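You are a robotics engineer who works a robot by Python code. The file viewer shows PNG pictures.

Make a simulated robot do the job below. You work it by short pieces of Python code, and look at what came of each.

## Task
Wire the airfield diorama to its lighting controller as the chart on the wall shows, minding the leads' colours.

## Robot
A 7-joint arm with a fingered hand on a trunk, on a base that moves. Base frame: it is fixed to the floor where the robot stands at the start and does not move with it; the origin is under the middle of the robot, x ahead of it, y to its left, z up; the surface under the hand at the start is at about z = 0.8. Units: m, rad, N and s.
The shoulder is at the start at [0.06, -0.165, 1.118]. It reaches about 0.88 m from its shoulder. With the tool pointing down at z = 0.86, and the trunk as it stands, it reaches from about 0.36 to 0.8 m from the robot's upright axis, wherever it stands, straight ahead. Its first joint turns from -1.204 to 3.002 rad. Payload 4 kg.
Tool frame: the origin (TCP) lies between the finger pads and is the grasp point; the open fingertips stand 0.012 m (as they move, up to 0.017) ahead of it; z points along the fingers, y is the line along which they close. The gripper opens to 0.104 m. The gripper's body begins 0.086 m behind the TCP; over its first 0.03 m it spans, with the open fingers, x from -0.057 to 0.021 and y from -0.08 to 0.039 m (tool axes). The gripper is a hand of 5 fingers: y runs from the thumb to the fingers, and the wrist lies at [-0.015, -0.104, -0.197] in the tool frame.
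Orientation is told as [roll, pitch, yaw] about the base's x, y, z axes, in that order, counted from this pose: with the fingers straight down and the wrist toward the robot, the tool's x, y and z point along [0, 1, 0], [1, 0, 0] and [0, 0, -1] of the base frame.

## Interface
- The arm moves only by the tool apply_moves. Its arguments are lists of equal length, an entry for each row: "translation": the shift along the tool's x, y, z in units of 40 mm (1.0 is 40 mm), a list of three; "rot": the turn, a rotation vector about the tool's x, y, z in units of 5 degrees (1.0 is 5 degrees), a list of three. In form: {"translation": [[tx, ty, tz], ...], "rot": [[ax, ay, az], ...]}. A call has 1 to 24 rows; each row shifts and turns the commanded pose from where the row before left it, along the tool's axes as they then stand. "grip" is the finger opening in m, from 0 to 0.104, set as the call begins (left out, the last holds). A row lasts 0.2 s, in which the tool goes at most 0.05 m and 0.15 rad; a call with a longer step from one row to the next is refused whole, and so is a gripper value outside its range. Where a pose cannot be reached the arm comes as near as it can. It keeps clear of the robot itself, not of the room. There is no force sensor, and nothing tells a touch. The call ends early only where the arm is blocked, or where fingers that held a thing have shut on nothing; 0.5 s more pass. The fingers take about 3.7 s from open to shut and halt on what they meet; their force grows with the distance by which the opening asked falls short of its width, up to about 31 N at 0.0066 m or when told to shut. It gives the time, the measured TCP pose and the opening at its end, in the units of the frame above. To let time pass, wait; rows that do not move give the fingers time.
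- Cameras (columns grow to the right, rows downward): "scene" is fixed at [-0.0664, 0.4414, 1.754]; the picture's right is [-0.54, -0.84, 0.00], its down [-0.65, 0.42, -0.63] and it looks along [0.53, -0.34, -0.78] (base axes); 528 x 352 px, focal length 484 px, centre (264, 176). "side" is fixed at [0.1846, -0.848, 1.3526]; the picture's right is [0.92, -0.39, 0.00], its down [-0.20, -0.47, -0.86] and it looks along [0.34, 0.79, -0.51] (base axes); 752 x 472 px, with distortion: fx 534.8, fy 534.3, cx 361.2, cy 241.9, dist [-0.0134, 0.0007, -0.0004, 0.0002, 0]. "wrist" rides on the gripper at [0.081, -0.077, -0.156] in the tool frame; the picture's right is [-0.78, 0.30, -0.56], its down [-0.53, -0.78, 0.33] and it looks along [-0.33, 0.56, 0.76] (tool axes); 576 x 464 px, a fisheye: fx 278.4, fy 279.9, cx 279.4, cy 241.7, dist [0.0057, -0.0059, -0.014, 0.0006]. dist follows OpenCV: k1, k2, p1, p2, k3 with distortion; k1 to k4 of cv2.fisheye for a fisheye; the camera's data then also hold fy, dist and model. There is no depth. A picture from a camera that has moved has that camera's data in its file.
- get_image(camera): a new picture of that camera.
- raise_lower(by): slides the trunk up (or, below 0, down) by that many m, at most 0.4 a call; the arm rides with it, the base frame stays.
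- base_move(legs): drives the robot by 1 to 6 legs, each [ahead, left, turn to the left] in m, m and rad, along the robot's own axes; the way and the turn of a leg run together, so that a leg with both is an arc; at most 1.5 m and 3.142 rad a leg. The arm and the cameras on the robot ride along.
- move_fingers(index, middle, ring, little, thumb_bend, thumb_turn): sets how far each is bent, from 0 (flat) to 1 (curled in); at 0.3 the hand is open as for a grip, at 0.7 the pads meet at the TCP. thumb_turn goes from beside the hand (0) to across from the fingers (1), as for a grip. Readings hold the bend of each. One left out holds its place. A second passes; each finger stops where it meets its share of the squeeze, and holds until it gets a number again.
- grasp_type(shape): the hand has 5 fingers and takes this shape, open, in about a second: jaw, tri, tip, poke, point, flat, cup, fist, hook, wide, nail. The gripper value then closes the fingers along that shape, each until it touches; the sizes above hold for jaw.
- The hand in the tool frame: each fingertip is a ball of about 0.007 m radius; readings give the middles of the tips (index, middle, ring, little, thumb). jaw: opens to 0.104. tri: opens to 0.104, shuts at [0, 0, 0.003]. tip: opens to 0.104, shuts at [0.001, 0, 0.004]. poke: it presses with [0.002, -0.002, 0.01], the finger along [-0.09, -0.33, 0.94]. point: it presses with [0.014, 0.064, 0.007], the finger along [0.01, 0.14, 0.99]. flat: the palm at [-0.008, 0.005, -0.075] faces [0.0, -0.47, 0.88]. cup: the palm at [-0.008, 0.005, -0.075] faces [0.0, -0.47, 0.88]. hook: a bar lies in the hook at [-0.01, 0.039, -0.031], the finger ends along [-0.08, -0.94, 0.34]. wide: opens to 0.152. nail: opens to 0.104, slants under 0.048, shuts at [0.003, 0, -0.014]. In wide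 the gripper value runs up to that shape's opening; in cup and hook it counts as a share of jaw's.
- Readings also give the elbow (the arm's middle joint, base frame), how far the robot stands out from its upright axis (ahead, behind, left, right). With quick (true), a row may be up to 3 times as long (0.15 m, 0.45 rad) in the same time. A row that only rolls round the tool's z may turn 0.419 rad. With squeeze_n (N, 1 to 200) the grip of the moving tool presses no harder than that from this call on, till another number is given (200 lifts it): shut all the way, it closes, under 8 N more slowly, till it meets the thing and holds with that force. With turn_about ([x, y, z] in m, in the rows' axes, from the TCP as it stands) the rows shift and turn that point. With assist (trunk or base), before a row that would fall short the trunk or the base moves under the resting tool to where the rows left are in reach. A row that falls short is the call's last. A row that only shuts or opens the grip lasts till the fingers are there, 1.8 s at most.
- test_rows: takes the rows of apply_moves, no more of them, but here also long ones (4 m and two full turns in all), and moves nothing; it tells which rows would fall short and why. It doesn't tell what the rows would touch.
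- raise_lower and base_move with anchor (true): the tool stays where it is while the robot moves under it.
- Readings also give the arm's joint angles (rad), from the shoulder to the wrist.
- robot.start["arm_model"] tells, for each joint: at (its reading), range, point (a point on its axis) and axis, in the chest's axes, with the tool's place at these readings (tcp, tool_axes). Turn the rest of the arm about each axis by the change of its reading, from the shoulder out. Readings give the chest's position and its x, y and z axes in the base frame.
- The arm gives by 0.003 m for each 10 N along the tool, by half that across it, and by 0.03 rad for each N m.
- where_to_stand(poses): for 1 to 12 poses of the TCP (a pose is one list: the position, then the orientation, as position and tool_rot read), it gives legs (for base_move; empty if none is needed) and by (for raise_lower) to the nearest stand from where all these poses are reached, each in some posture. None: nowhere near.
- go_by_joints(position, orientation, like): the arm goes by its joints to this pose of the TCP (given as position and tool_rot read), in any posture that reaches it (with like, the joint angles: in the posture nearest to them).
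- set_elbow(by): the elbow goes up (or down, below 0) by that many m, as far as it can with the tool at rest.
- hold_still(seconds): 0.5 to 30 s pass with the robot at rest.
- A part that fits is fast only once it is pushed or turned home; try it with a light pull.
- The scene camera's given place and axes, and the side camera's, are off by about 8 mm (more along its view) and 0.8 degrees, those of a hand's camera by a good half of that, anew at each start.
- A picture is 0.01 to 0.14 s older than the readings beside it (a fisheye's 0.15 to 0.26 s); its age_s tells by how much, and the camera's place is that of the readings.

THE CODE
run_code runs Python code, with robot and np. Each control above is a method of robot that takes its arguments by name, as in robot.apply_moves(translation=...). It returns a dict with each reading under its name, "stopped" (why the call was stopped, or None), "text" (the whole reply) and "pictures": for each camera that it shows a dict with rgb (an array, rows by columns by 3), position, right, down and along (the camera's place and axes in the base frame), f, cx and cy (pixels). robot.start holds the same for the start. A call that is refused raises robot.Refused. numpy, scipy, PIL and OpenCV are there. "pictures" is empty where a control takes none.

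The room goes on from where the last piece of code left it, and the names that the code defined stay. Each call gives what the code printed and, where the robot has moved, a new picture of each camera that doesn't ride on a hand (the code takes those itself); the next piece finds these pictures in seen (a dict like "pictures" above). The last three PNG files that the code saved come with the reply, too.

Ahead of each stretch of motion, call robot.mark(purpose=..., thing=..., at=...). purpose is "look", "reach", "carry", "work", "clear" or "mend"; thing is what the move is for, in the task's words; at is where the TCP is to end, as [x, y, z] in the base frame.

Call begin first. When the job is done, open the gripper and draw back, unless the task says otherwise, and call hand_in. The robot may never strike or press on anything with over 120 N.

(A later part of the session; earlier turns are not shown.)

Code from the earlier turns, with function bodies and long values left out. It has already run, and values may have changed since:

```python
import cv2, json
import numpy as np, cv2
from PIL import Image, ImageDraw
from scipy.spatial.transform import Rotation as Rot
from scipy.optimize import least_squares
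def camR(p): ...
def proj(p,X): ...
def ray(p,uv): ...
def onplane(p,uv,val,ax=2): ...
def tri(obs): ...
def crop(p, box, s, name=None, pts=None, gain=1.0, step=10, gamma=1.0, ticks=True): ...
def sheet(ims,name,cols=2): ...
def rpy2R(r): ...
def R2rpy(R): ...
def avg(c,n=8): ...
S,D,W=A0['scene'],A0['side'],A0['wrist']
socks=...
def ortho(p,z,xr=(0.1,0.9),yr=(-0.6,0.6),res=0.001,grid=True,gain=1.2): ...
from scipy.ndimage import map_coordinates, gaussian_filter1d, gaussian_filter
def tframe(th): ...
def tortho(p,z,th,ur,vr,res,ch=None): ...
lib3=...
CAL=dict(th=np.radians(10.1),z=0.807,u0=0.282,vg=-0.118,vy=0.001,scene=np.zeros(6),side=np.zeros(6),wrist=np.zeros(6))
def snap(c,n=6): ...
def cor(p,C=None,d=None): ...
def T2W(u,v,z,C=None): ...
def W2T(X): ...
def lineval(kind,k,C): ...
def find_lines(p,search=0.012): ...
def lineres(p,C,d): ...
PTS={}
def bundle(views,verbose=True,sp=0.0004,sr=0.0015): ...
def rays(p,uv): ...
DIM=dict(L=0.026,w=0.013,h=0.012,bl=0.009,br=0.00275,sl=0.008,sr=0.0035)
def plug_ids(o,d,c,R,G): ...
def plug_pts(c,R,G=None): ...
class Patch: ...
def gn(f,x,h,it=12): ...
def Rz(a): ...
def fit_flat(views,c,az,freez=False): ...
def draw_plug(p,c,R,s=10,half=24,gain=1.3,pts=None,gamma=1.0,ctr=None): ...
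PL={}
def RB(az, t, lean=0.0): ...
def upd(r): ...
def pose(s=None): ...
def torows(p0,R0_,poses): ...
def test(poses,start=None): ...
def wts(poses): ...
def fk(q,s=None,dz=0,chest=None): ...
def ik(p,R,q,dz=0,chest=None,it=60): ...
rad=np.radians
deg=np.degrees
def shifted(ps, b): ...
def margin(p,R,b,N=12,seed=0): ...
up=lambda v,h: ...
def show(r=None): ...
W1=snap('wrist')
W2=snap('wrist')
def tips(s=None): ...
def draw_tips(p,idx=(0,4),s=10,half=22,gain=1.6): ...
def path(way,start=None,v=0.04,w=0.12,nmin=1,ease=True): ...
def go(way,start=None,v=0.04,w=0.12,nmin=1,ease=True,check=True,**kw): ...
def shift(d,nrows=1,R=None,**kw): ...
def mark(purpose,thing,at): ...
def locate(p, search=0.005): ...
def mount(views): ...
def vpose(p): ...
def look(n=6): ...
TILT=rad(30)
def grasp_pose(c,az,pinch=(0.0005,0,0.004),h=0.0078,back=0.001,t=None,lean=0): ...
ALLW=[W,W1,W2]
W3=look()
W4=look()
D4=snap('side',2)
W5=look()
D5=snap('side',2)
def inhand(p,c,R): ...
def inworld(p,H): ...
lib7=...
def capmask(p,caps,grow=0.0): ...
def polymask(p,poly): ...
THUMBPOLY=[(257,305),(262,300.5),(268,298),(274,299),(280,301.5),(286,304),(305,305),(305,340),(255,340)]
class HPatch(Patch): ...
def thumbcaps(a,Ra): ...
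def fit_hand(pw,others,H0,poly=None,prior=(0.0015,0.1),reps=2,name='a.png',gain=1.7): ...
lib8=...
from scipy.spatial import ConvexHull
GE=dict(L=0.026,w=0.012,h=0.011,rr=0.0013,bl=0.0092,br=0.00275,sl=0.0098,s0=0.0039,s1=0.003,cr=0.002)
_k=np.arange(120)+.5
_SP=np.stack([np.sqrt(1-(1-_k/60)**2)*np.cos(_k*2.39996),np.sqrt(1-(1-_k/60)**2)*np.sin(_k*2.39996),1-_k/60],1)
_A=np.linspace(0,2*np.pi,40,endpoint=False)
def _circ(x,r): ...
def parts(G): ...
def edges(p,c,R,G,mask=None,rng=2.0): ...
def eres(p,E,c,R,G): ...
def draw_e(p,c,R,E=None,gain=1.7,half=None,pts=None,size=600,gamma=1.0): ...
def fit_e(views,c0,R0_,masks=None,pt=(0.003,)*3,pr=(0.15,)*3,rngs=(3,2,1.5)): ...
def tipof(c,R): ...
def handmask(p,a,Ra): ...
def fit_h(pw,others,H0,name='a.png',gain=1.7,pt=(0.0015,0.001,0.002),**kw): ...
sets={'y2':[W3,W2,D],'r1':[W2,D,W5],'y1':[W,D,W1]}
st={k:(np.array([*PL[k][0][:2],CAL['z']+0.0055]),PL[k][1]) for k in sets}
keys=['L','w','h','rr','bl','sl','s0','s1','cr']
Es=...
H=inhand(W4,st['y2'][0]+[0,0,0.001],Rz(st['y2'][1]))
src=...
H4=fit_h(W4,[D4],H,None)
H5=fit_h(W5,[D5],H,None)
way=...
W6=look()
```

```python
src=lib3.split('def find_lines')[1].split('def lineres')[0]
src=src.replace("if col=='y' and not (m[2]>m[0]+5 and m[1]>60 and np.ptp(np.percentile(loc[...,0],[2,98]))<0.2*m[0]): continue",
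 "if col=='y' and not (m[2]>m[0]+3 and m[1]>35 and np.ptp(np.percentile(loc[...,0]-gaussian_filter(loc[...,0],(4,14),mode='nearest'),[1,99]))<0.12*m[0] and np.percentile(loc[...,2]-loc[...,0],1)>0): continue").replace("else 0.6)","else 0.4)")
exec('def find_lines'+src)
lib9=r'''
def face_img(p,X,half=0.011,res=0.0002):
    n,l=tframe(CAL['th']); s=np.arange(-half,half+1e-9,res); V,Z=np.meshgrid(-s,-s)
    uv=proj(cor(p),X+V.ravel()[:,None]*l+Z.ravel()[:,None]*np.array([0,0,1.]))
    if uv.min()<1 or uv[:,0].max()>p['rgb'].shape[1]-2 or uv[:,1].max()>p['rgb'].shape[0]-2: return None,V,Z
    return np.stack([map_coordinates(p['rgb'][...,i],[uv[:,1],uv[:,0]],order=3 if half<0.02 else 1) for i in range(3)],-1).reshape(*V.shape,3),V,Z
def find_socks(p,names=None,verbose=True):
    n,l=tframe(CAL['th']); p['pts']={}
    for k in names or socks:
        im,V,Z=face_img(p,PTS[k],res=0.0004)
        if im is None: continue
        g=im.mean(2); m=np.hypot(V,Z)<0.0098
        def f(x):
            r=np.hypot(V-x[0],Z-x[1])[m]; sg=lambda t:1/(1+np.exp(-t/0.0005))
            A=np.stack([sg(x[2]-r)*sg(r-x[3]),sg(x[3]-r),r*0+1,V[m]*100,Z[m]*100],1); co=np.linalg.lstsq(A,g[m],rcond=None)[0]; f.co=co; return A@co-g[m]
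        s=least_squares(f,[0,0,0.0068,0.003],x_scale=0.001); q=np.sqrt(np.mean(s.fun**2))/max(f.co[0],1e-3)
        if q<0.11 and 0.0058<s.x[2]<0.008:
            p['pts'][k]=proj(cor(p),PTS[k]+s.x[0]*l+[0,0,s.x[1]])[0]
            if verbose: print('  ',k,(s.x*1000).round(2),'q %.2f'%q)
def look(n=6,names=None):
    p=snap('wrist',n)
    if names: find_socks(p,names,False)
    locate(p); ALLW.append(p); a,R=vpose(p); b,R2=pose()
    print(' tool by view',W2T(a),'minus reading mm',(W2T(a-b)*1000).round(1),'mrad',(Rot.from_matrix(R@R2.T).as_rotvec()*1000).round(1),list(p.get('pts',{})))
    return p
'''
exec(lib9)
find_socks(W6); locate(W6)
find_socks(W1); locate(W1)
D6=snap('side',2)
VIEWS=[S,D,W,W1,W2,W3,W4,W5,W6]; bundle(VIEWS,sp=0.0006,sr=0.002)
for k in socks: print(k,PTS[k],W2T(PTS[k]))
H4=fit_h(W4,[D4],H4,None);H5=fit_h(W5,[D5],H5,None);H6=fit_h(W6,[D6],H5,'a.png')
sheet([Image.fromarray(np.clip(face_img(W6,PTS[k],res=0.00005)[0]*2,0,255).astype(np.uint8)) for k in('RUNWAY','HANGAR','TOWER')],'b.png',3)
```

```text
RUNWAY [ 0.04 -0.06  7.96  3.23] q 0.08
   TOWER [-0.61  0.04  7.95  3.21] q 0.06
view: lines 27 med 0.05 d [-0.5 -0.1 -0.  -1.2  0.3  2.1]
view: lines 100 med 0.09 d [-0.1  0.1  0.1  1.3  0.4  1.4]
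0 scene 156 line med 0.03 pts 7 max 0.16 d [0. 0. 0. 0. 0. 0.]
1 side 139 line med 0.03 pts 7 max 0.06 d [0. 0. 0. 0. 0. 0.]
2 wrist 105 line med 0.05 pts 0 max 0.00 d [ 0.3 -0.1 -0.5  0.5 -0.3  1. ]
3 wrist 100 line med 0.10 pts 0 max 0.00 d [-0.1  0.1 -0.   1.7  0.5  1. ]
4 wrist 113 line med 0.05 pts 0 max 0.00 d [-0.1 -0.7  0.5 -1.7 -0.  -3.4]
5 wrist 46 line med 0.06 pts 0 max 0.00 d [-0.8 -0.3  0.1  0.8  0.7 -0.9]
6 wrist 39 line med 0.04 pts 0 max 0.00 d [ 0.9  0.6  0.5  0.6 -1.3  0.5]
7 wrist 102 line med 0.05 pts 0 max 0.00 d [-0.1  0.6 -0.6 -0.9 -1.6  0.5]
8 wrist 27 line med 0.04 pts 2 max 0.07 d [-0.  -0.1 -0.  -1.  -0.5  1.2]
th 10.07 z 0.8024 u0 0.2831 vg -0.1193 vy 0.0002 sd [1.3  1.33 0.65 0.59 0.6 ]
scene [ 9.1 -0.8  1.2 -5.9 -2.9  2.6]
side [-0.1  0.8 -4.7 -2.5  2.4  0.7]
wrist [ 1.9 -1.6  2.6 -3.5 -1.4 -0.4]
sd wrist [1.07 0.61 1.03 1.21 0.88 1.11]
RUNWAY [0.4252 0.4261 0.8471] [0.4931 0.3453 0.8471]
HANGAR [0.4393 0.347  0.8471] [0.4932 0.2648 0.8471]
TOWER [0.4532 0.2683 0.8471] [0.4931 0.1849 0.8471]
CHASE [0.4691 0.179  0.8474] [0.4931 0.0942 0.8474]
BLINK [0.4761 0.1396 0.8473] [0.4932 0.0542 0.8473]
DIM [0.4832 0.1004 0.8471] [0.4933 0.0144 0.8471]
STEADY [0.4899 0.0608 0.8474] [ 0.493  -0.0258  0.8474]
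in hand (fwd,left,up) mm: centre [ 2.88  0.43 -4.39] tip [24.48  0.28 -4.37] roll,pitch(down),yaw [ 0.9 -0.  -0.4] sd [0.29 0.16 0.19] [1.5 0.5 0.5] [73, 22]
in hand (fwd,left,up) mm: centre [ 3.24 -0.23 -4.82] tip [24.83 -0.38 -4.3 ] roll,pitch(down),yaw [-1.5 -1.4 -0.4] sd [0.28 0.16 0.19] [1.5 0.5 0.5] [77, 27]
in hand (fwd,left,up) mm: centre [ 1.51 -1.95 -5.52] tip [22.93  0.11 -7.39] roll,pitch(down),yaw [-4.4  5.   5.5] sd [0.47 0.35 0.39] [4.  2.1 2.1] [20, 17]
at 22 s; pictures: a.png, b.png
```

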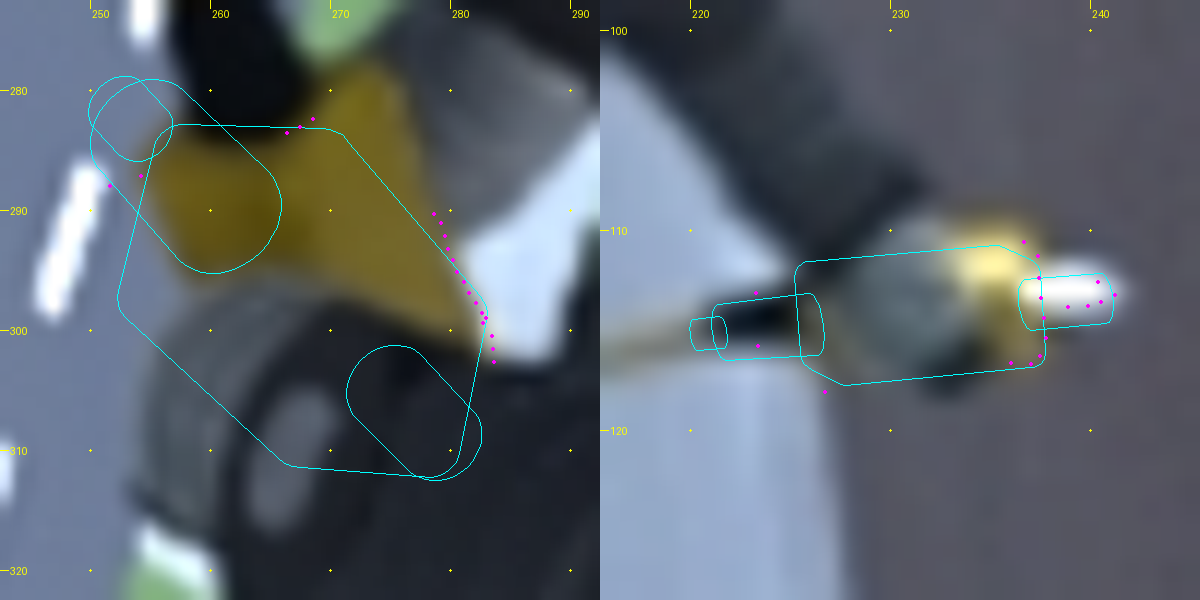

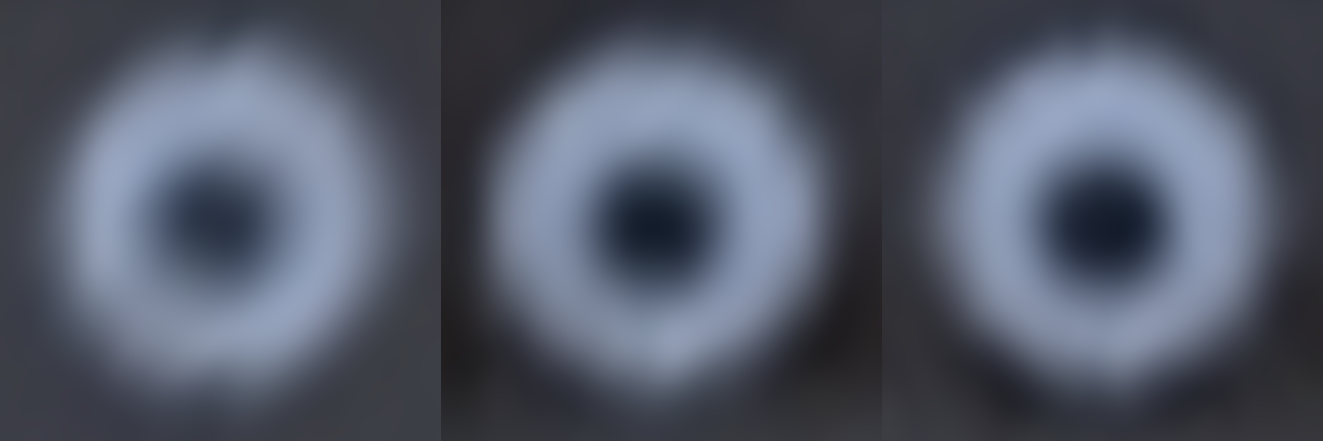

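```python
exec(lib9.replace('0.0058<s.x[2]<0.008','0.007<s.x[2]<0.009').replace('0.0068,0.003]','0.008,0.0032]'))
show()
def fit_h(pw,others,H0,name='a.png',gain=1.7,multi=False,pt=(0.002,0.0015,0.002)):
    a,Ra=vpose(pw); vs=[pw]+others; mk=[handmask(p,a,Ra) for p in vs]; c0,R0_=inworld(pw,H0); best=None; Rn=Ra@RB(0,TILT).T
    starts=[(0,0,0)]+([(r_,p_,y_) for r_ in(-15,10) for p_ in(-10,0,10) for y_ in(-18,-9,0,9,18)] if multi else [])
    for s_ in starts:
        try: c,R,Es,sd=fit_e(vs,c0,R0_@Rot.from_euler('xyz',rad(s_)).as_matrix(),mk,pt=pt,pr=(0.3,)*3,rngs=(3,2.5,2,1.5))
        except Exception as e: continue
        sc=sum((E[:,5]*np.exp(-eres(p,E,c,R,GE)**2*2)).sum() for p,E in zip(vs,Es))
        if best is None or sc>best[0]: best=(sc,c,R,Es,sd)
    sc,c,R,Es,sd=best
    print('in hand (fwd,left,up) mm: centre',(Rn.T@(c-a)*1000).round(2),'tip',(Rn.T@(tipof(c,R)-a)*1000).round(2),'roll,pitch(down),yaw',deg(Rot.from_matrix(Rn.T@R).as_euler('xyz')).round(1),'score %.0f'%sc,[len(E) for E in Es])
    if name: sheet([draw_e(p,c,R,E,gain) for p,E in zip(vs,Es)],name,len(vs))
    return inhand(pw,c,R)
H6=fit_h(W6,[D6],H5,'a.png',multi=True)
sheet([crop(p,(230,240,330,340),6,gain=2) for p in(W4,W5,W6)],'b.png',3)
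```

```text
{'stopped': None, 't': 21.8, 'position': [0.3795, 0.3391, 0.9889], 'tool_rot': [-0.521, 0.002, 1.651], 'grip_width': 0.004, 'bend': [0.66, 1.0, 1.0, 1.0, 0.67, 0.99], 'fingertips': [[0.0012, 0.0106, 0.0054], [-0.0094, -0.0022, -0.0594], [-0.0249, -0.0031, -0.0663], [-0.0362, -0.0047, -0.0701], [0.0046, -0.0107, 0.0028]], 'joint angles': [1.019, 0.215, -1.11, 1.819, 0.85, -1.204, -0.466], 'robot x, y, heading': [-0.1252, 0.1611, -0.001]}
in hand (fwd,left,up) mm: centre [ 2.53  0.26 -5.4 ] tip [22.99 -6.65 -4.68] roll,pitch(down),yaw [ 11.4  -1.9 -18.7] score 61 [84, 20]
at 22 s; pictures: a.png, b.png
```

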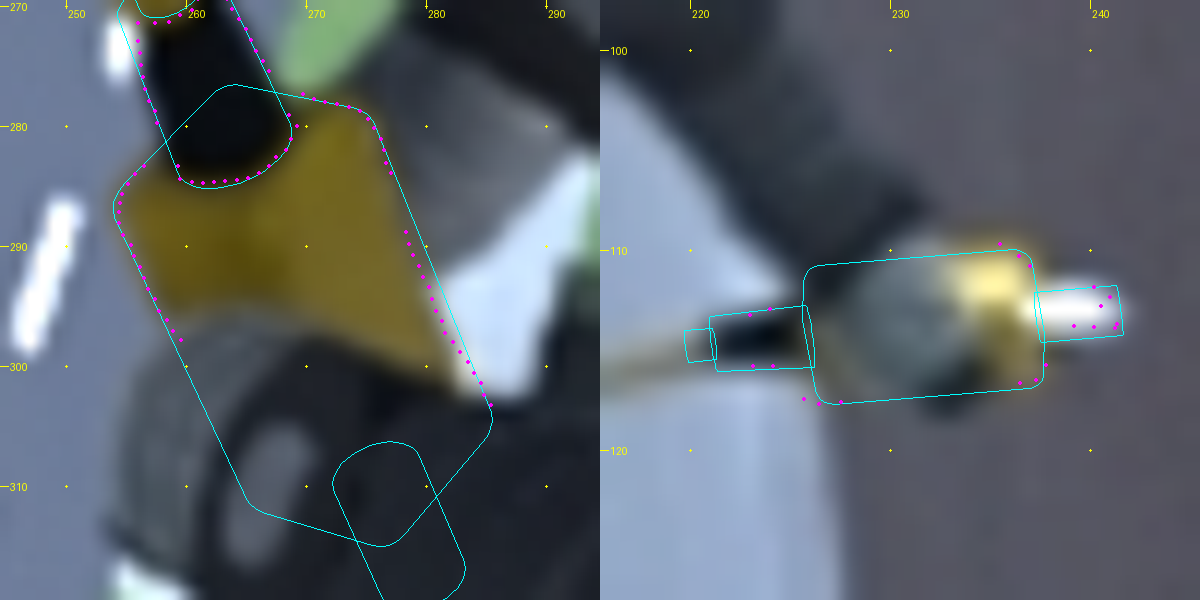

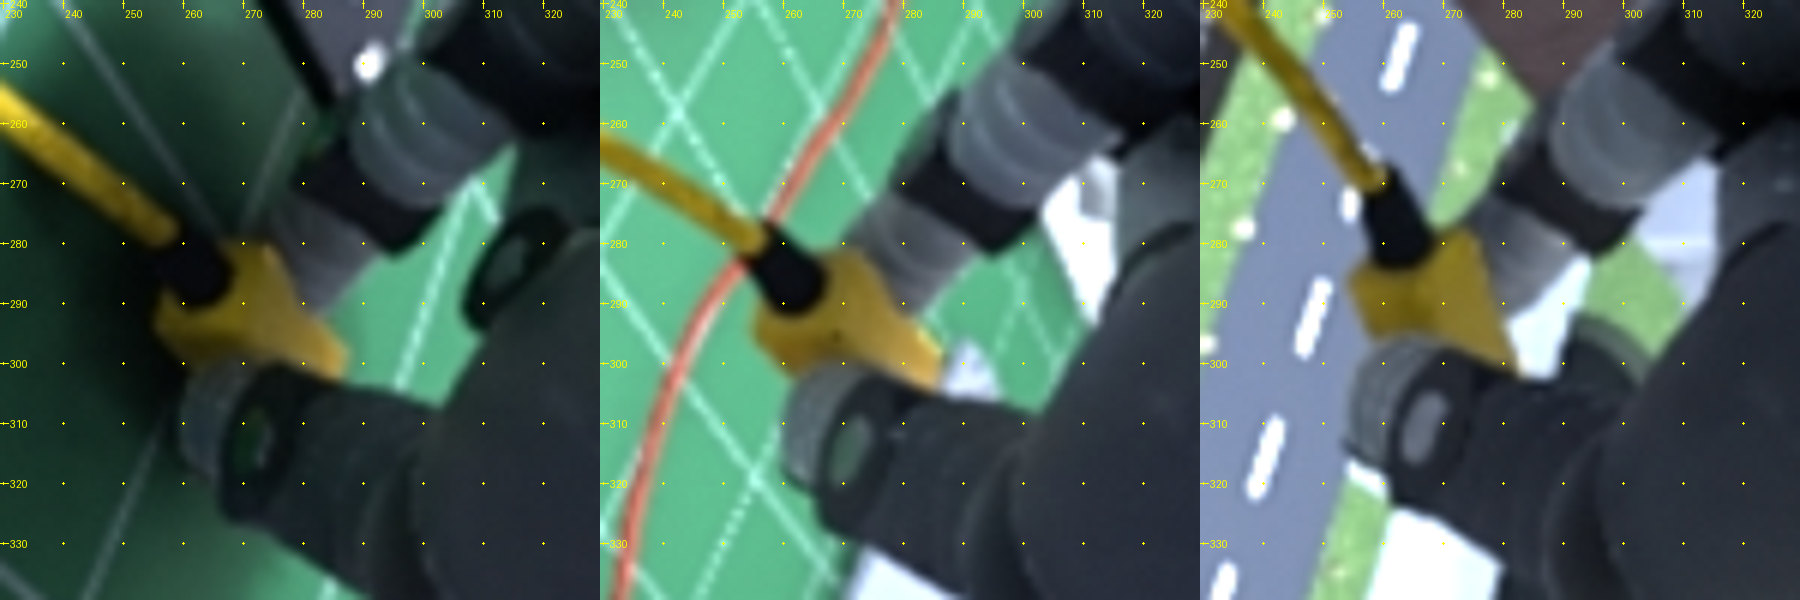

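```python
def sock_pose(k,H,gap,dv=0,dz=0,Rcur=None,frac=1.0):
    n,l=tframe(CAL['th']); R=RB(CAL['th'],TILT) if Rcur is None else Rcur
    ax=R@H[1][:,0]; v=np.cross(ax,n); ang=np.arctan2(np.linalg.norm(v),ax@n)
    R=Rot.from_rotvec(v/np.linalg.norm(v)*ang*frac).as_matrix()@R
    return PTS[k]-n*gap+l*dv+[0,0,dz]-R@tipof(*H),R
def rel(k,p,H):
    c,R=inworld(p,H); d=W2T(tipof(c,R)-PTS[k])*1000; ax=W2T(R[:,0])
    print('tip from socket (in, left, up) mm',d.round(2),'yaw %.1f pitch up %.1f'%(deg(np.arctan2(ax[1],ax[0])),deg(np.arcsin(ax[2])))); return d
th=CAL['th']; n,l=tframe(th)
tg=sock_pose('RUNWAY',H6,0.03,dz=0.003,dv=-0.003,frac=0.5)
mark('carry','yellow lead to RUNWAY socket',tg[0])
go([tg],v=0.03,grip=0.0,squeeze_n=15); show()
W7=look(names=list(socks)); D7=snap('side',2); S7=snap('scene',2)
H7=fit_h(W7,[D7],H6,'a.png',multi=True); rel('RUNWAY',W7,H7)
crop(W7,(0,0,576,464),2,'b.png',ticks=False,gain=1.3)
```

```text
rows 7 t 24.4 at [0.3725 0.4179 0.8548] err mm [ 0.2  1.3 -0.4] rot err deg [0.2  0.04 0.27] grip 0.005 q [0.904, 0.054, -1.26, 1.426, 0.981, -0.894, -0.901]
{'stopped': None, 't': 24.4, 'position': [0.3725, 0.4179, 0.8548], 'tool_rot': [-0.507, -0.005, 1.914], 'grip_width': 0.005, 'bend': [0.67, 1.0, 1.0, 1.0, 0.68, 1.0], 'fingertips': [[0.0015, 0.01, 0.0036], [-0.0094, -0.0022, -0.0594], [-0.0249, -0.0031, -0.0663], [-0.0362, -0.0047, -0.0701], [0.0008, -0.0127, 0.0037]], 'joint angles': [0.904, 0.054, -1.26, 1.426, 0.981, -0.894, -0.901], 'robot x, y, heading': [-0.1252, 0.1611, -0.001]}
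view: lines 11 med 0.04 d [ 1.2  0.1 -0.3 -0.6  0.8  2. ]
 tool by view [0.4404 0.3455 0.8555] minus reading mm [ 0.6 -0.9  0.7] mrad [-0.4  1.7  0.1] ['HANGAR']
in hand (fwd,left,up) mm: centre [ 6.03  0.34 -5.94] tip [27.54 -1.45 -5.23] roll,pitch(down),yaw [ 1.2 -1.9 -4.7] score 51 [73, 9]
tip from socket (in, left, up) mm [-25.41   3.4    2.63] yaw 4.9 pitch up 0.8
at 25 s; pictures: scene, side, a.png, b.png
```

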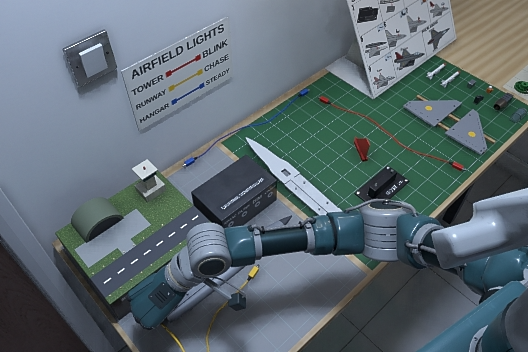

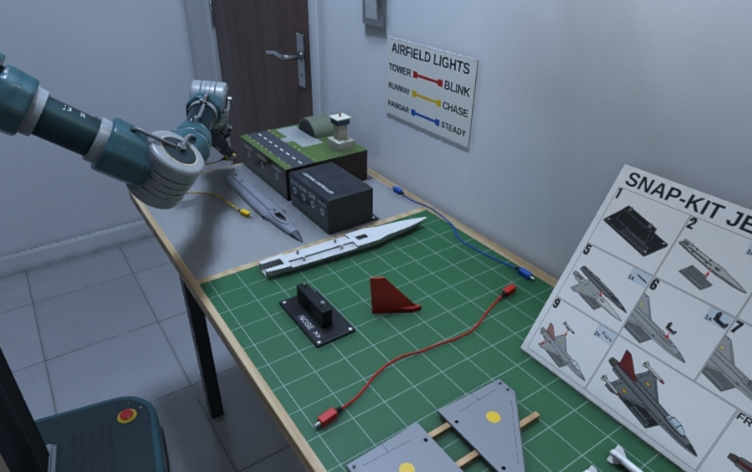

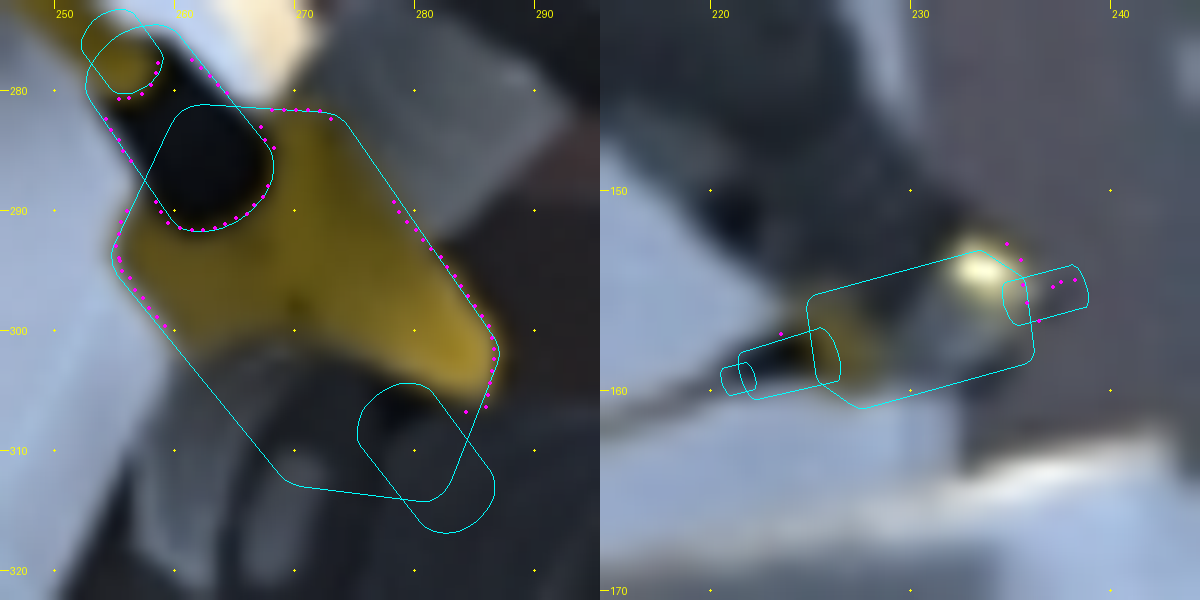

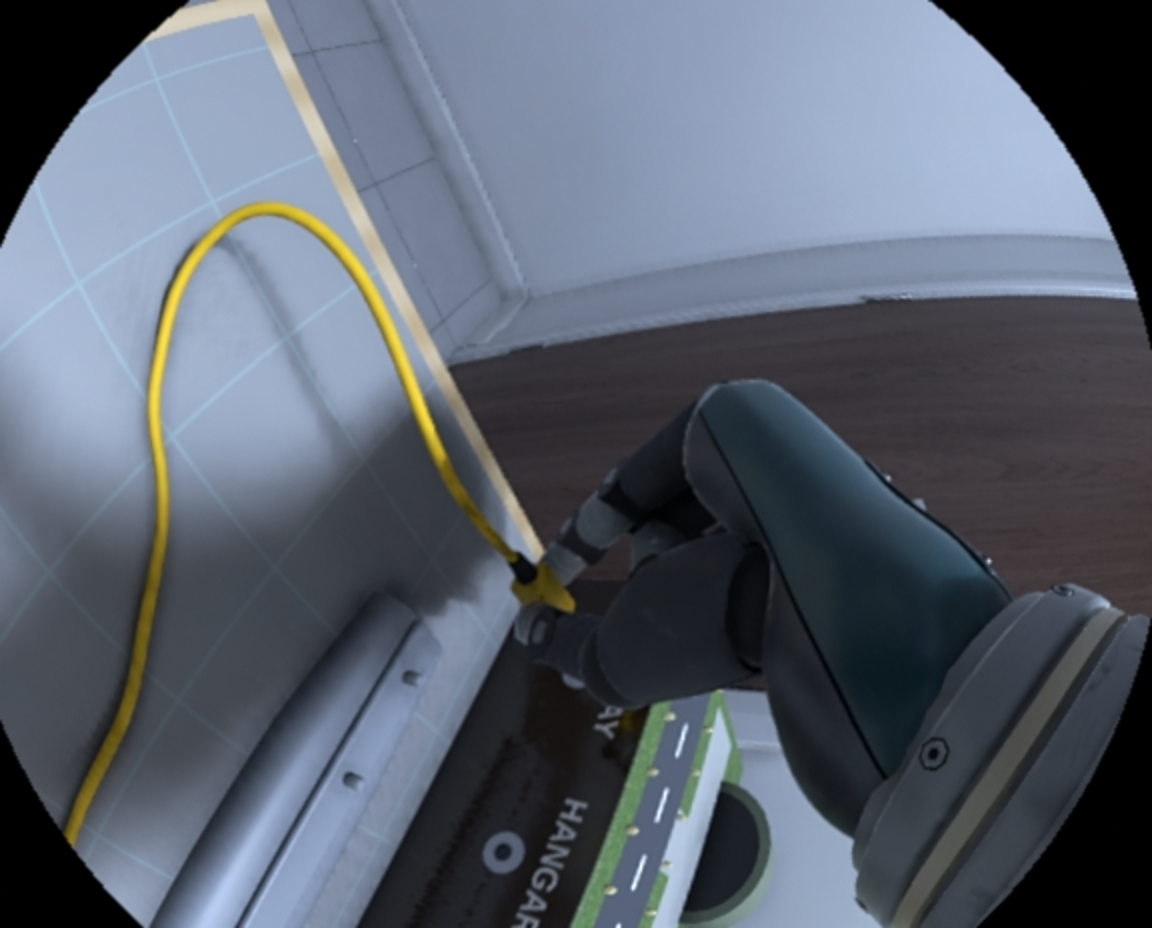

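```python
def depth_scan(pw,ps,H,ds=np.arange(-5,5.1,1.0)*1e-3,name=None):
    a,Ra=vpose(pw); c,R=inworld(pw,H); o=cor(pw)['position']; d=(c-o)/np.linalg.norm(c-o); cost=np.zeros(len(ds))
    for p in ps:
        hp=HPatch(p,c,R,mask=handmask(p,a,Ra),margin=2); cost+=np.array([(hp.res(c+d*x,R,DIM)**2).sum() for x in ds])
    i=int(np.clip(np.argmin(cost),2,len(ds)-3)); co=np.polyfit(ds[i-2:i+3],cost[i-2:i+3],2); x=float(np.clip(-co[1]/2/co[0],ds[0],ds[-1])); Rn=Ra@RB(0,TILT).T
    print('depth scan',cost.round(0),'best %.1f mm'%(x*1000),'centre',(Rn.T@(c+d*x-a)*1000).round(2))
    if name: sheet([draw_e(p,c+d*x,R,gain=2.2,half=14,size=840) for p in ps],name,len(ps))
    return inhand(pw,c+d*x,R)
for pw,pd,HH in((W4,D4,H4),(W5,D5,H5),(W6,D6,H6)): depth_scan(pw,[pd],HH)
H7b=depth_scan(W7,[D7],H7,name='a.png'); rel('RUNWAY',W7,H7b)
crop(W7,(0,0,576,464),2,'b.png',ticks=False,gain=1.3,pts=list(W7['lines'][:,6:8])+list(proj(cor(W7),[PTS['RUNWAY'],PTS['HANGAR']])))
```

```text
depth scan [863. 795. 711. 639. 616. 578. 545. 549. 576. 631. 730.] best 1.5 mm centre [ 4.    0.99 -5.14]
depth scan [1080.  988.  856.  723.  624.  647.  724.  807.  863.  903.  958.] best -0.6 mm centre [ 2.81 -0.45 -4.53]
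depth scan [377. 321. 275. 230. 215. 212. 239. 276. 337. 379. 418.] best -0.6 mm centre [ 2.06  0.02 -5.09]
depth scan [182. 174. 162. 157. 157. 163. 177. 192. 208. 226. 248.] best -1.5 mm centre [ 4.87 -0.23 -5.17]
tip from socket (in, left, up) mm [-26.44   2.65   3.41] yaw 4.9 pitch up 0.8
at 25 s; pictures: a.png, b.png
```

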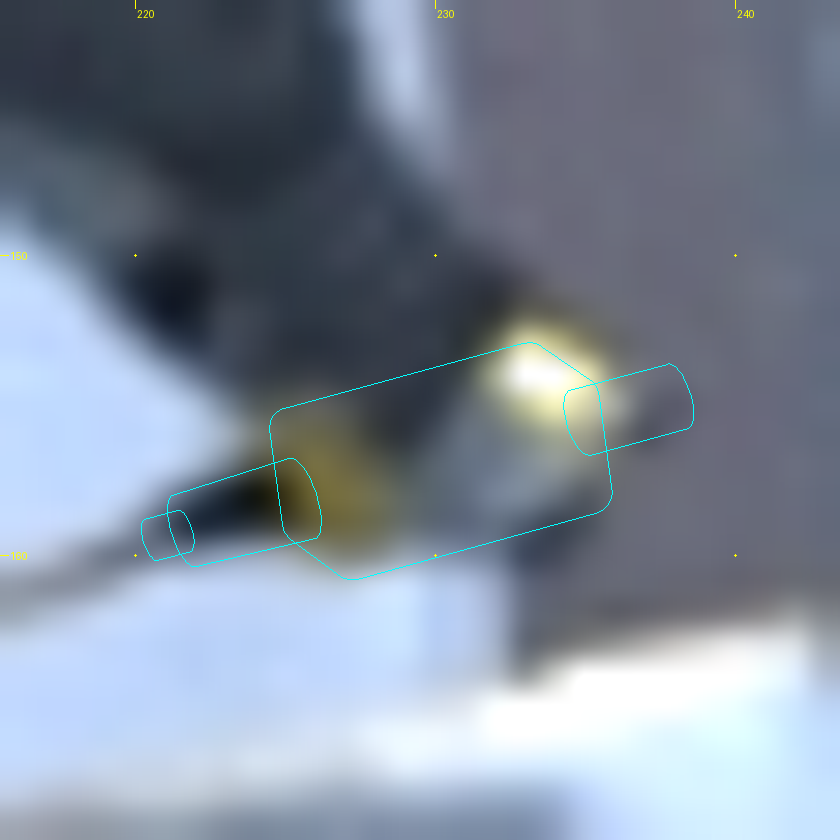

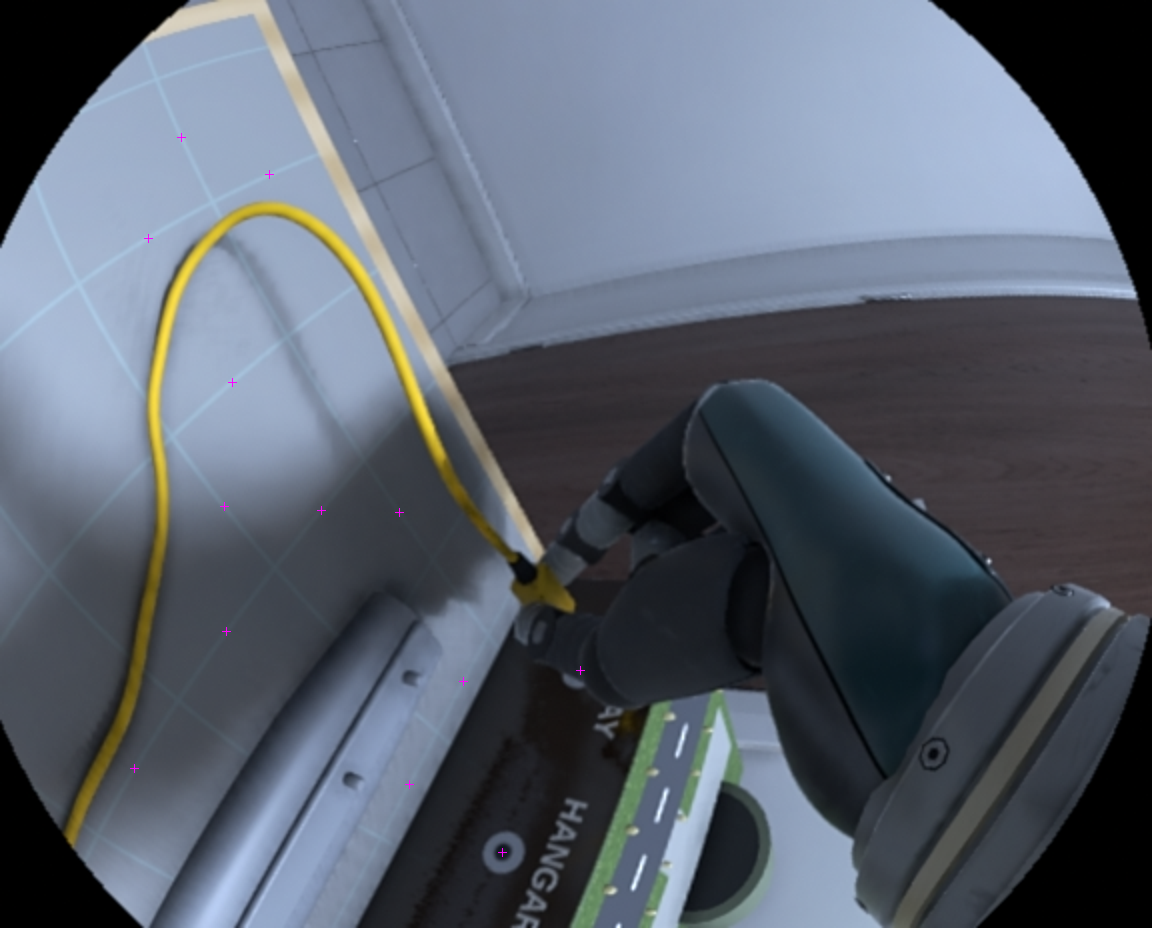

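```python
H7=H7b
a7=vpose(W7); tg=sock_pose('RUNWAY',H7,0.004,Rcur=a7[1]); mid=sock_pose('RUNWAY',H7,0.013,Rcur=a7[1])
mark('carry','yellow lead to RUNWAY socket',tg[0])
go([mid,tg],start=a7,v=0.007,w=0.05)
W8=look(names=list(socks)); D8=snap('side',2)
H8=fit_h(W8,[D8],H7,'a.png'); rel('RUNWAY',W8,H8)
H8=depth_scan(W8,[D8],H8,name='b.png'); rel('RUNWAY',W8,H8)
```

```text
rows 5 t 25.9 at [0.3933 0.4217 0.8544] err mm [-2.1  1.1  2. ] rot err deg [-0.27 -0.29  0.05] grip 0.005 q [0.913, 0.017, -1.246, 1.358, 0.934, -0.888, -0.838]
view: lines 11 med 0.07 d [ 0.5 -0.3  1.6  2.4 -0.8 -0.5]
 tool by view [0.4609 0.3453 0.8543] minus reading mm [-0.  -1.1 -0.1] mrad [2.  0.  1.2] ['HANGAR']
in hand (fwd,left,up) mm: centre [ 4.81  0.07 -4.89] tip [26.13 -3.03 -3.39] roll,pitch(down),yaw [-18.   -4.   -8.3] score 56 [76, 18]
tip from socket (in, left, up) mm [-5.99 -0.75  3.07] yaw -3.4 pitch up 2.4
depth scan [191. 172. 141. 127. 121. 124. 142. 157. 183. 202. 226.] best -1.0 mm centre [ 4.03 -0.31 -4.38]
tip from socket (in, left, up) mm [-6.71 -1.19  3.59] yaw -3.4 pitch up 2.4
at 26 s; pictures: scene, side, a.png, b.png
```

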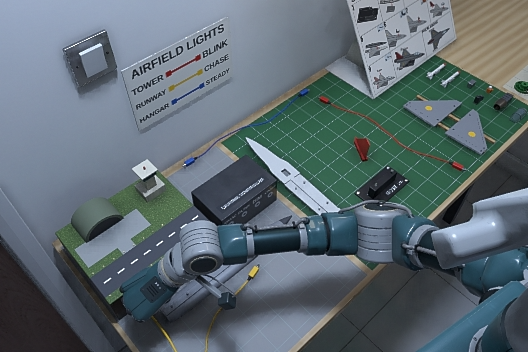

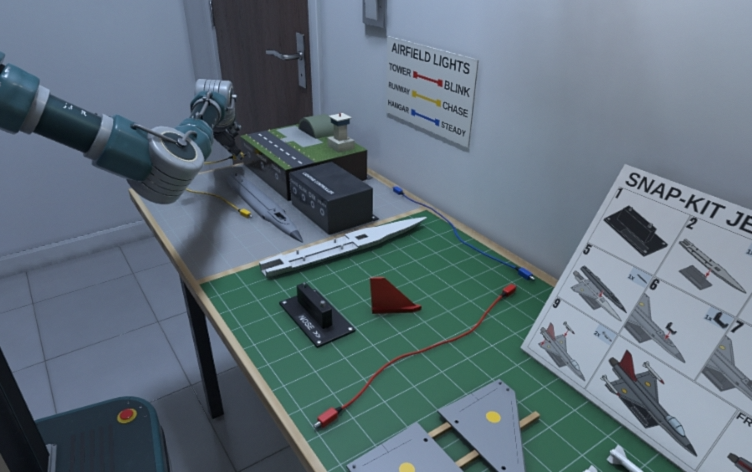

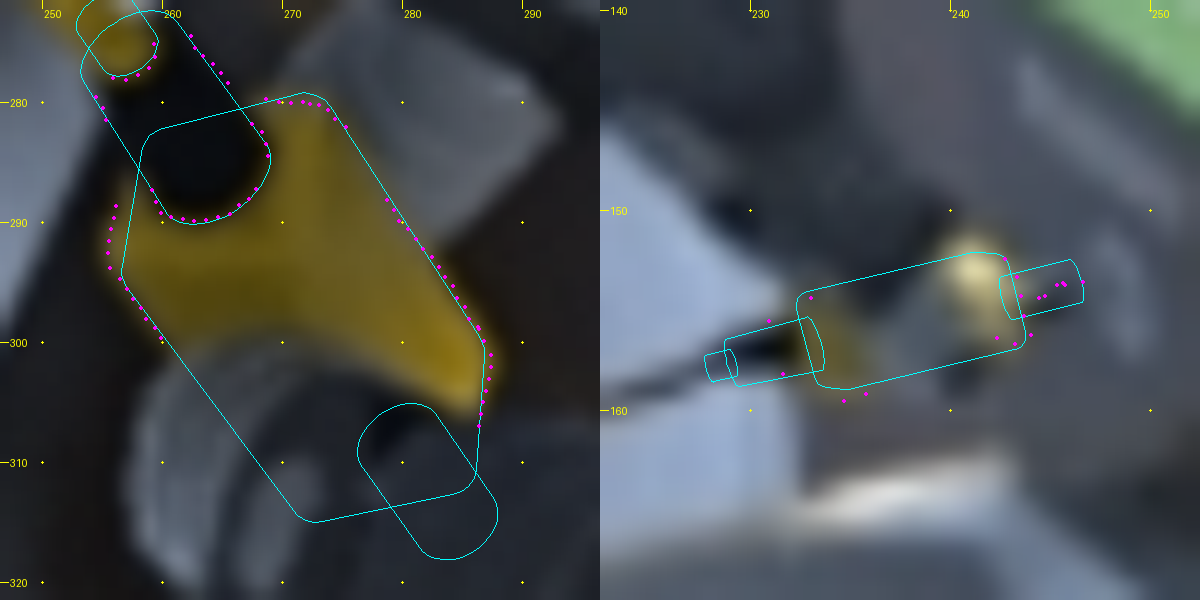

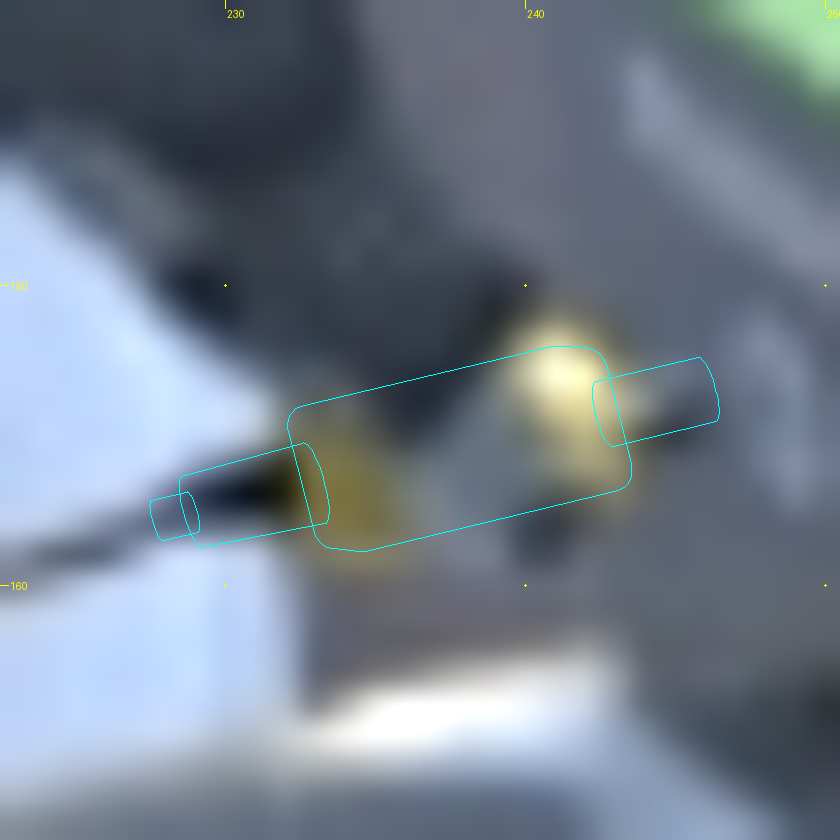

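```python
import re
def aim_offset():
    tx=robot.test_rows(translation=[[0,0,0]],rot=[[0,0,0]])['text']; F=np.array(json.loads(tx.split('(base frame): ')[1].split('\n')[0]))
    return F-tips()
print(W2T(aim_offset())*1000); show()
a,Ra=vpose(W8); Rn=Ra@RB(0,TILT).T
for roll in(-15,-8,0,6,12):
    c0,_=inworld(W8,H8); R0_=Rn@Rot.from_euler('xyz',rad([roll,-2,-8])).as_matrix()
    c,R,Es,sd=fit_e([W8],c0,R0_,[handmask(W8,a,Ra)],pt=(0.0007,)*3,pr=(0.01,0.3,0.3),rngs=(2.5,2,2))
    sc=(Es[0][:,5]*np.exp(-eres(W8,Es[0],c,R,GE)**2*2)).sum(); print(roll,round(sc,1),(Rn.T@(c-a)*1000).round(2),deg(Rot.from_matrix(Rn.T@R).as_euler('xyz')).round(1),end=' '); rel('RUNWAY',W8,inhand(W8,c,R))
    if roll==0: draw_e(W8,c,R,Es[0],size=1000,gain=2.2).save('a.png')
```

```text
[[-0.5388  0.1395 -0.1902]
 [-0.6614 -0.2954 -1.1332]
 [-0.0578 -1.1876 -1.5671]
 [-0.2505 -0.6771  0.7228]
 [-0.3362  1.3822 -0.7514]]
{'stopped': None, 't': 25.9, 'position': [0.3933, 0.4217, 0.8544], 'tool_rot': [-0.495, -0.001, 1.83], 'grip_width': 0.005, 'bend': [0.66, 1.0, 1.0, 1.0, 0.67, 1.0], 'fingertips': [[0.0008, 0.0101, 0.0055], [-0.0094, -0.0022, -0.0594], [-0.0249, -0.0031, -0.0663], [-0.0362, -0.0047, -0.0701], [0.0008, -0.0127, 0.0037]], 'joint angles': [0.913, 0.017, -1.246, 1.358, 0.934, -0.888, -0.838], 'robot x, y, heading': [-0.1252, 0.1611, -0.001]}
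-15 49.2 [ 4.13 -0.37 -4.42] [-14.8  -4.1  -8.7] tip from socket (in, left, up) mm [-6.62 -1.4   3.59] yaw -3.9 pitch up 2.5
-8 49.5 [ 3.95 -0.25 -4.59] [-8.2 -2.9 -7.9] tip from socket (in, left, up) mm [-6.79 -0.99  2.99] yaw -3.0 pitch up 1.3
0 57.5 [ 3.91 -0.1  -4.78] [-0.2 -2.2 -7.5] tip from socket (in, left, up) mm [-6.84 -0.7   2.54] yaw -2.6 pitch up 0.6
6 54.2 [ 3.59 -0.04 -4.79] [ 6.  -1.4 -6.6] tip from socket (in, left, up) mm [-7.15 -0.33  2.25] yaw -1.8 pitch up -0.2
12 54.3 [ 3.46 -0.01 -4.84] [12.  -0.8 -6.3] tip from socket (in, left, up) mm [-7.27 -0.19  1.94] yaw -1.4 pitch up -0.8
at 26 s; pictures: scene, side, a.png
```

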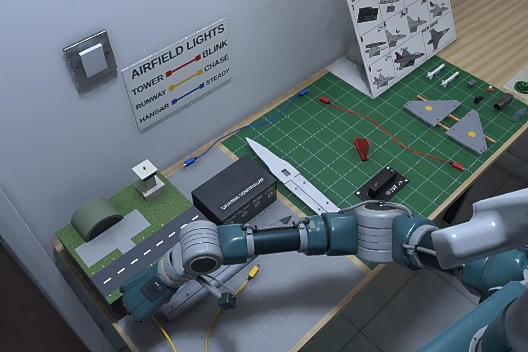

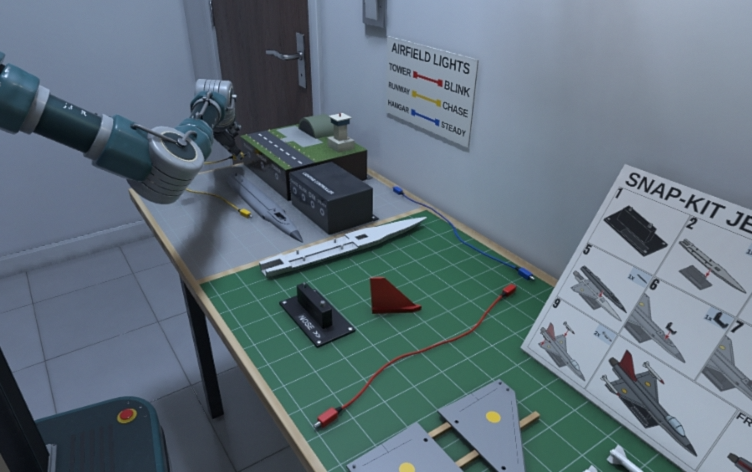

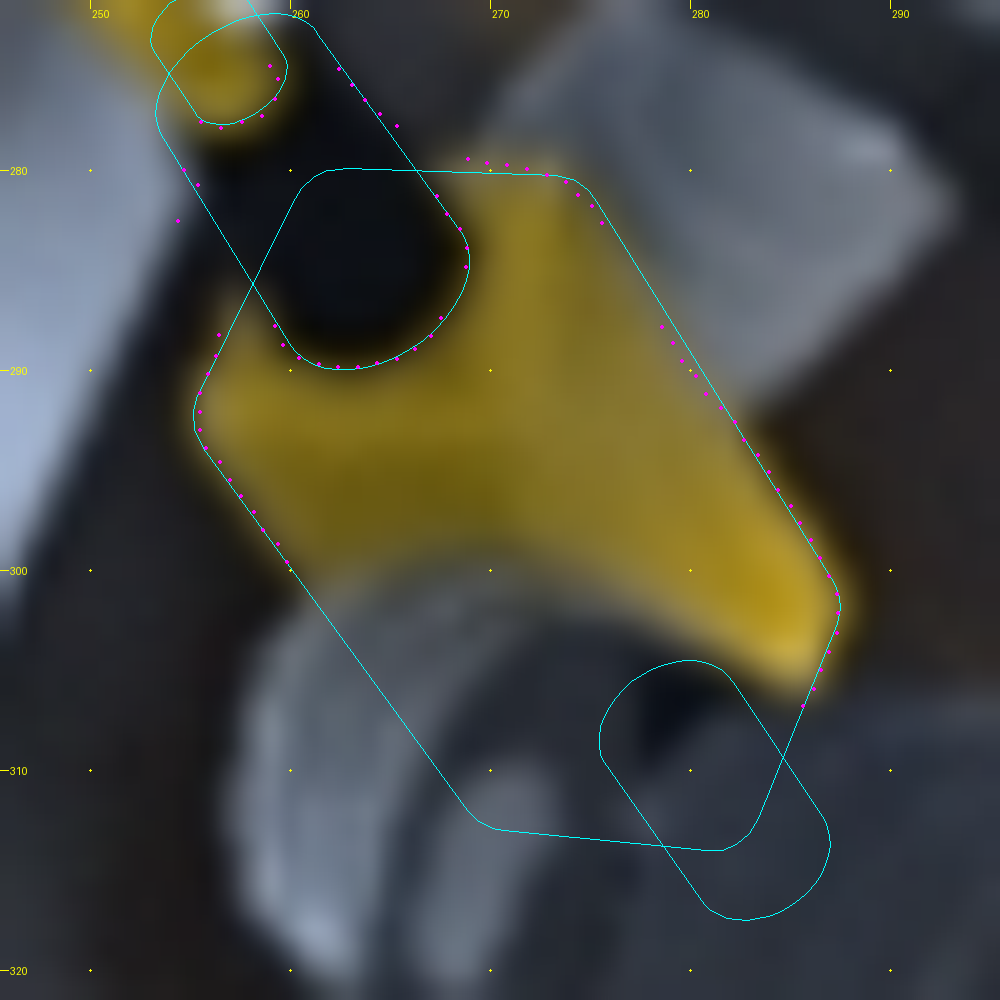

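```python
def fit_h(pw,others,H0,name='a.png',gain=2.0,multi=False,pt=(0.001,0.001,0.001),scan=True):
    a,Ra=vpose(pw); mk=[handmask(pw,a,Ra)]; c0,R0_=inworld(pw,H0); Rn=Ra@RB(0,TILT).T
    def run(c0,R0_,starts,pr,pt):
        res=[]
        for s_ in starts:
            try: c,R,Es,sd=fit_e([pw],c0,R0_@Rot.from_euler('xyz',rad(s_)).as_matrix(),mk,pt=pt,pr=pr,rngs=(3,2.5,2,2))
            except Exception as e: continue
            res.append(((Es[0][:,5]*np.exp(-eres(pw,Es[0],c,R,GE)**2*2)).sum(),c,R,Es))
        return max(res,key=lambda r:r[0])
    st_=[(r_,p_,y_) for r_ in(-10,8) for p_ in(-10,0,10) for y_ in(-18,-9,0,9,18)] if multi else [(0,0,0),(0,0,4),(0,0,-4),(0,4,0),(0,-4,0)]
    sc,c,R,Es=run(c0,R0_,st_,(0.1 if multi else 0.02,0.3,0.3),pt)
    sc,c,R,Es=run(c,R,[(0,0,0),(-5,0,0),(5,0,0)],(0.04,0.3,0.3),(0.0005,)*3)
    Hn=inhand(pw,c,R)
    if scan and others: Hn=depth_scan(pw,others,Hn); c,R=inworld(pw,Hn)
    print('in hand (fwd,left,up) mm: centre',(Rn.T@(c-a)*1000).round(2),'tip',(Rn.T@(tipof(c,R)-a)*1000).round(2),'roll,pitch(down),yaw',deg(Rot.from_matrix(Rn.T@R).as_euler('xyz')).round(1),'score %.0f'%sc)
    if name: sheet([draw_e(pw,c,R,Es[0],gain)]+[draw_e(p,c,R,None,gain) for p in others],name,1+len(others))
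    return Hn
H8=fit_h(W8,[D8],H7,None); rel('RUNWAY',W8,H8)
a8=vpose(W8); tg=sock_pose('RUNWAY',H8,0.002,Rcur=a8[1])
mark('carry','yellow lead to RUNWAY socket',tg[0])
go([tg],start=a8,v=0.004,w=0.03,nmin=3)
W9=look(names=list(socks)); D9=snap('side',2)
H9=fit_h(W9,[D9],H8,'a.png'); rel('RUNWAY',W9,H9); print(W2T(aim_offset()).mean(0)*1000)
```

```text
depth scan [193. 175. 160. 150. 138. 141. 154. 167. 182. 198. 215.] best -0.7 mm centre [ 4.06  0.1  -4.95]
in hand (fwd,left,up) mm: centre [ 4.06  0.1  -4.95] tip [25.48 -2.57 -4.2 ] roll,pitch(down),yaw [ 0.1 -2.  -7.1] score 57
tip from socket (in, left, up) mm [-6.7  -0.34  2.28] yaw -2.3 pitch up 0.4
rows 3 t 27.4 at [0.399  0.4213 0.8502] err mm [ 0.8  0.6 -2. ] rot err deg [0.26 0.02 0.08] grip 0.0054 q [0.923, 0.014, -1.241, 1.312, 1.014, -0.876, -0.935]
view: lines 13 med 0.02 d [ 0.2 -0.1  0.3  0.5  1.4  1.2]
 tool by view [0.4665 0.344  0.8509] minus reading mm [ 0.  -1.1  0.7] mrad [-0.7  0.5  0.9] ['HANGAR']
depth scan [125. 117. 107.  98.  95. 100. 107. 120. 129. 143. 157.] best -1.0 mm centre [ 3.76 -0.21 -4.67]
in hand (fwd,left,up) mm: centre [ 3.76 -0.21 -4.67] tip [25.16 -2.96 -3.85] roll,pitch(down),yaw [ 1.1 -2.2 -7.3] score 51
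tip from socket (in, left, up) mm [-1.36 -1.02 -0.93] yaw -0.1 pitch up 0.2
[-1.0957  0.0027  1.2075]
at 27 s; pictures: scene, side, a.png
```

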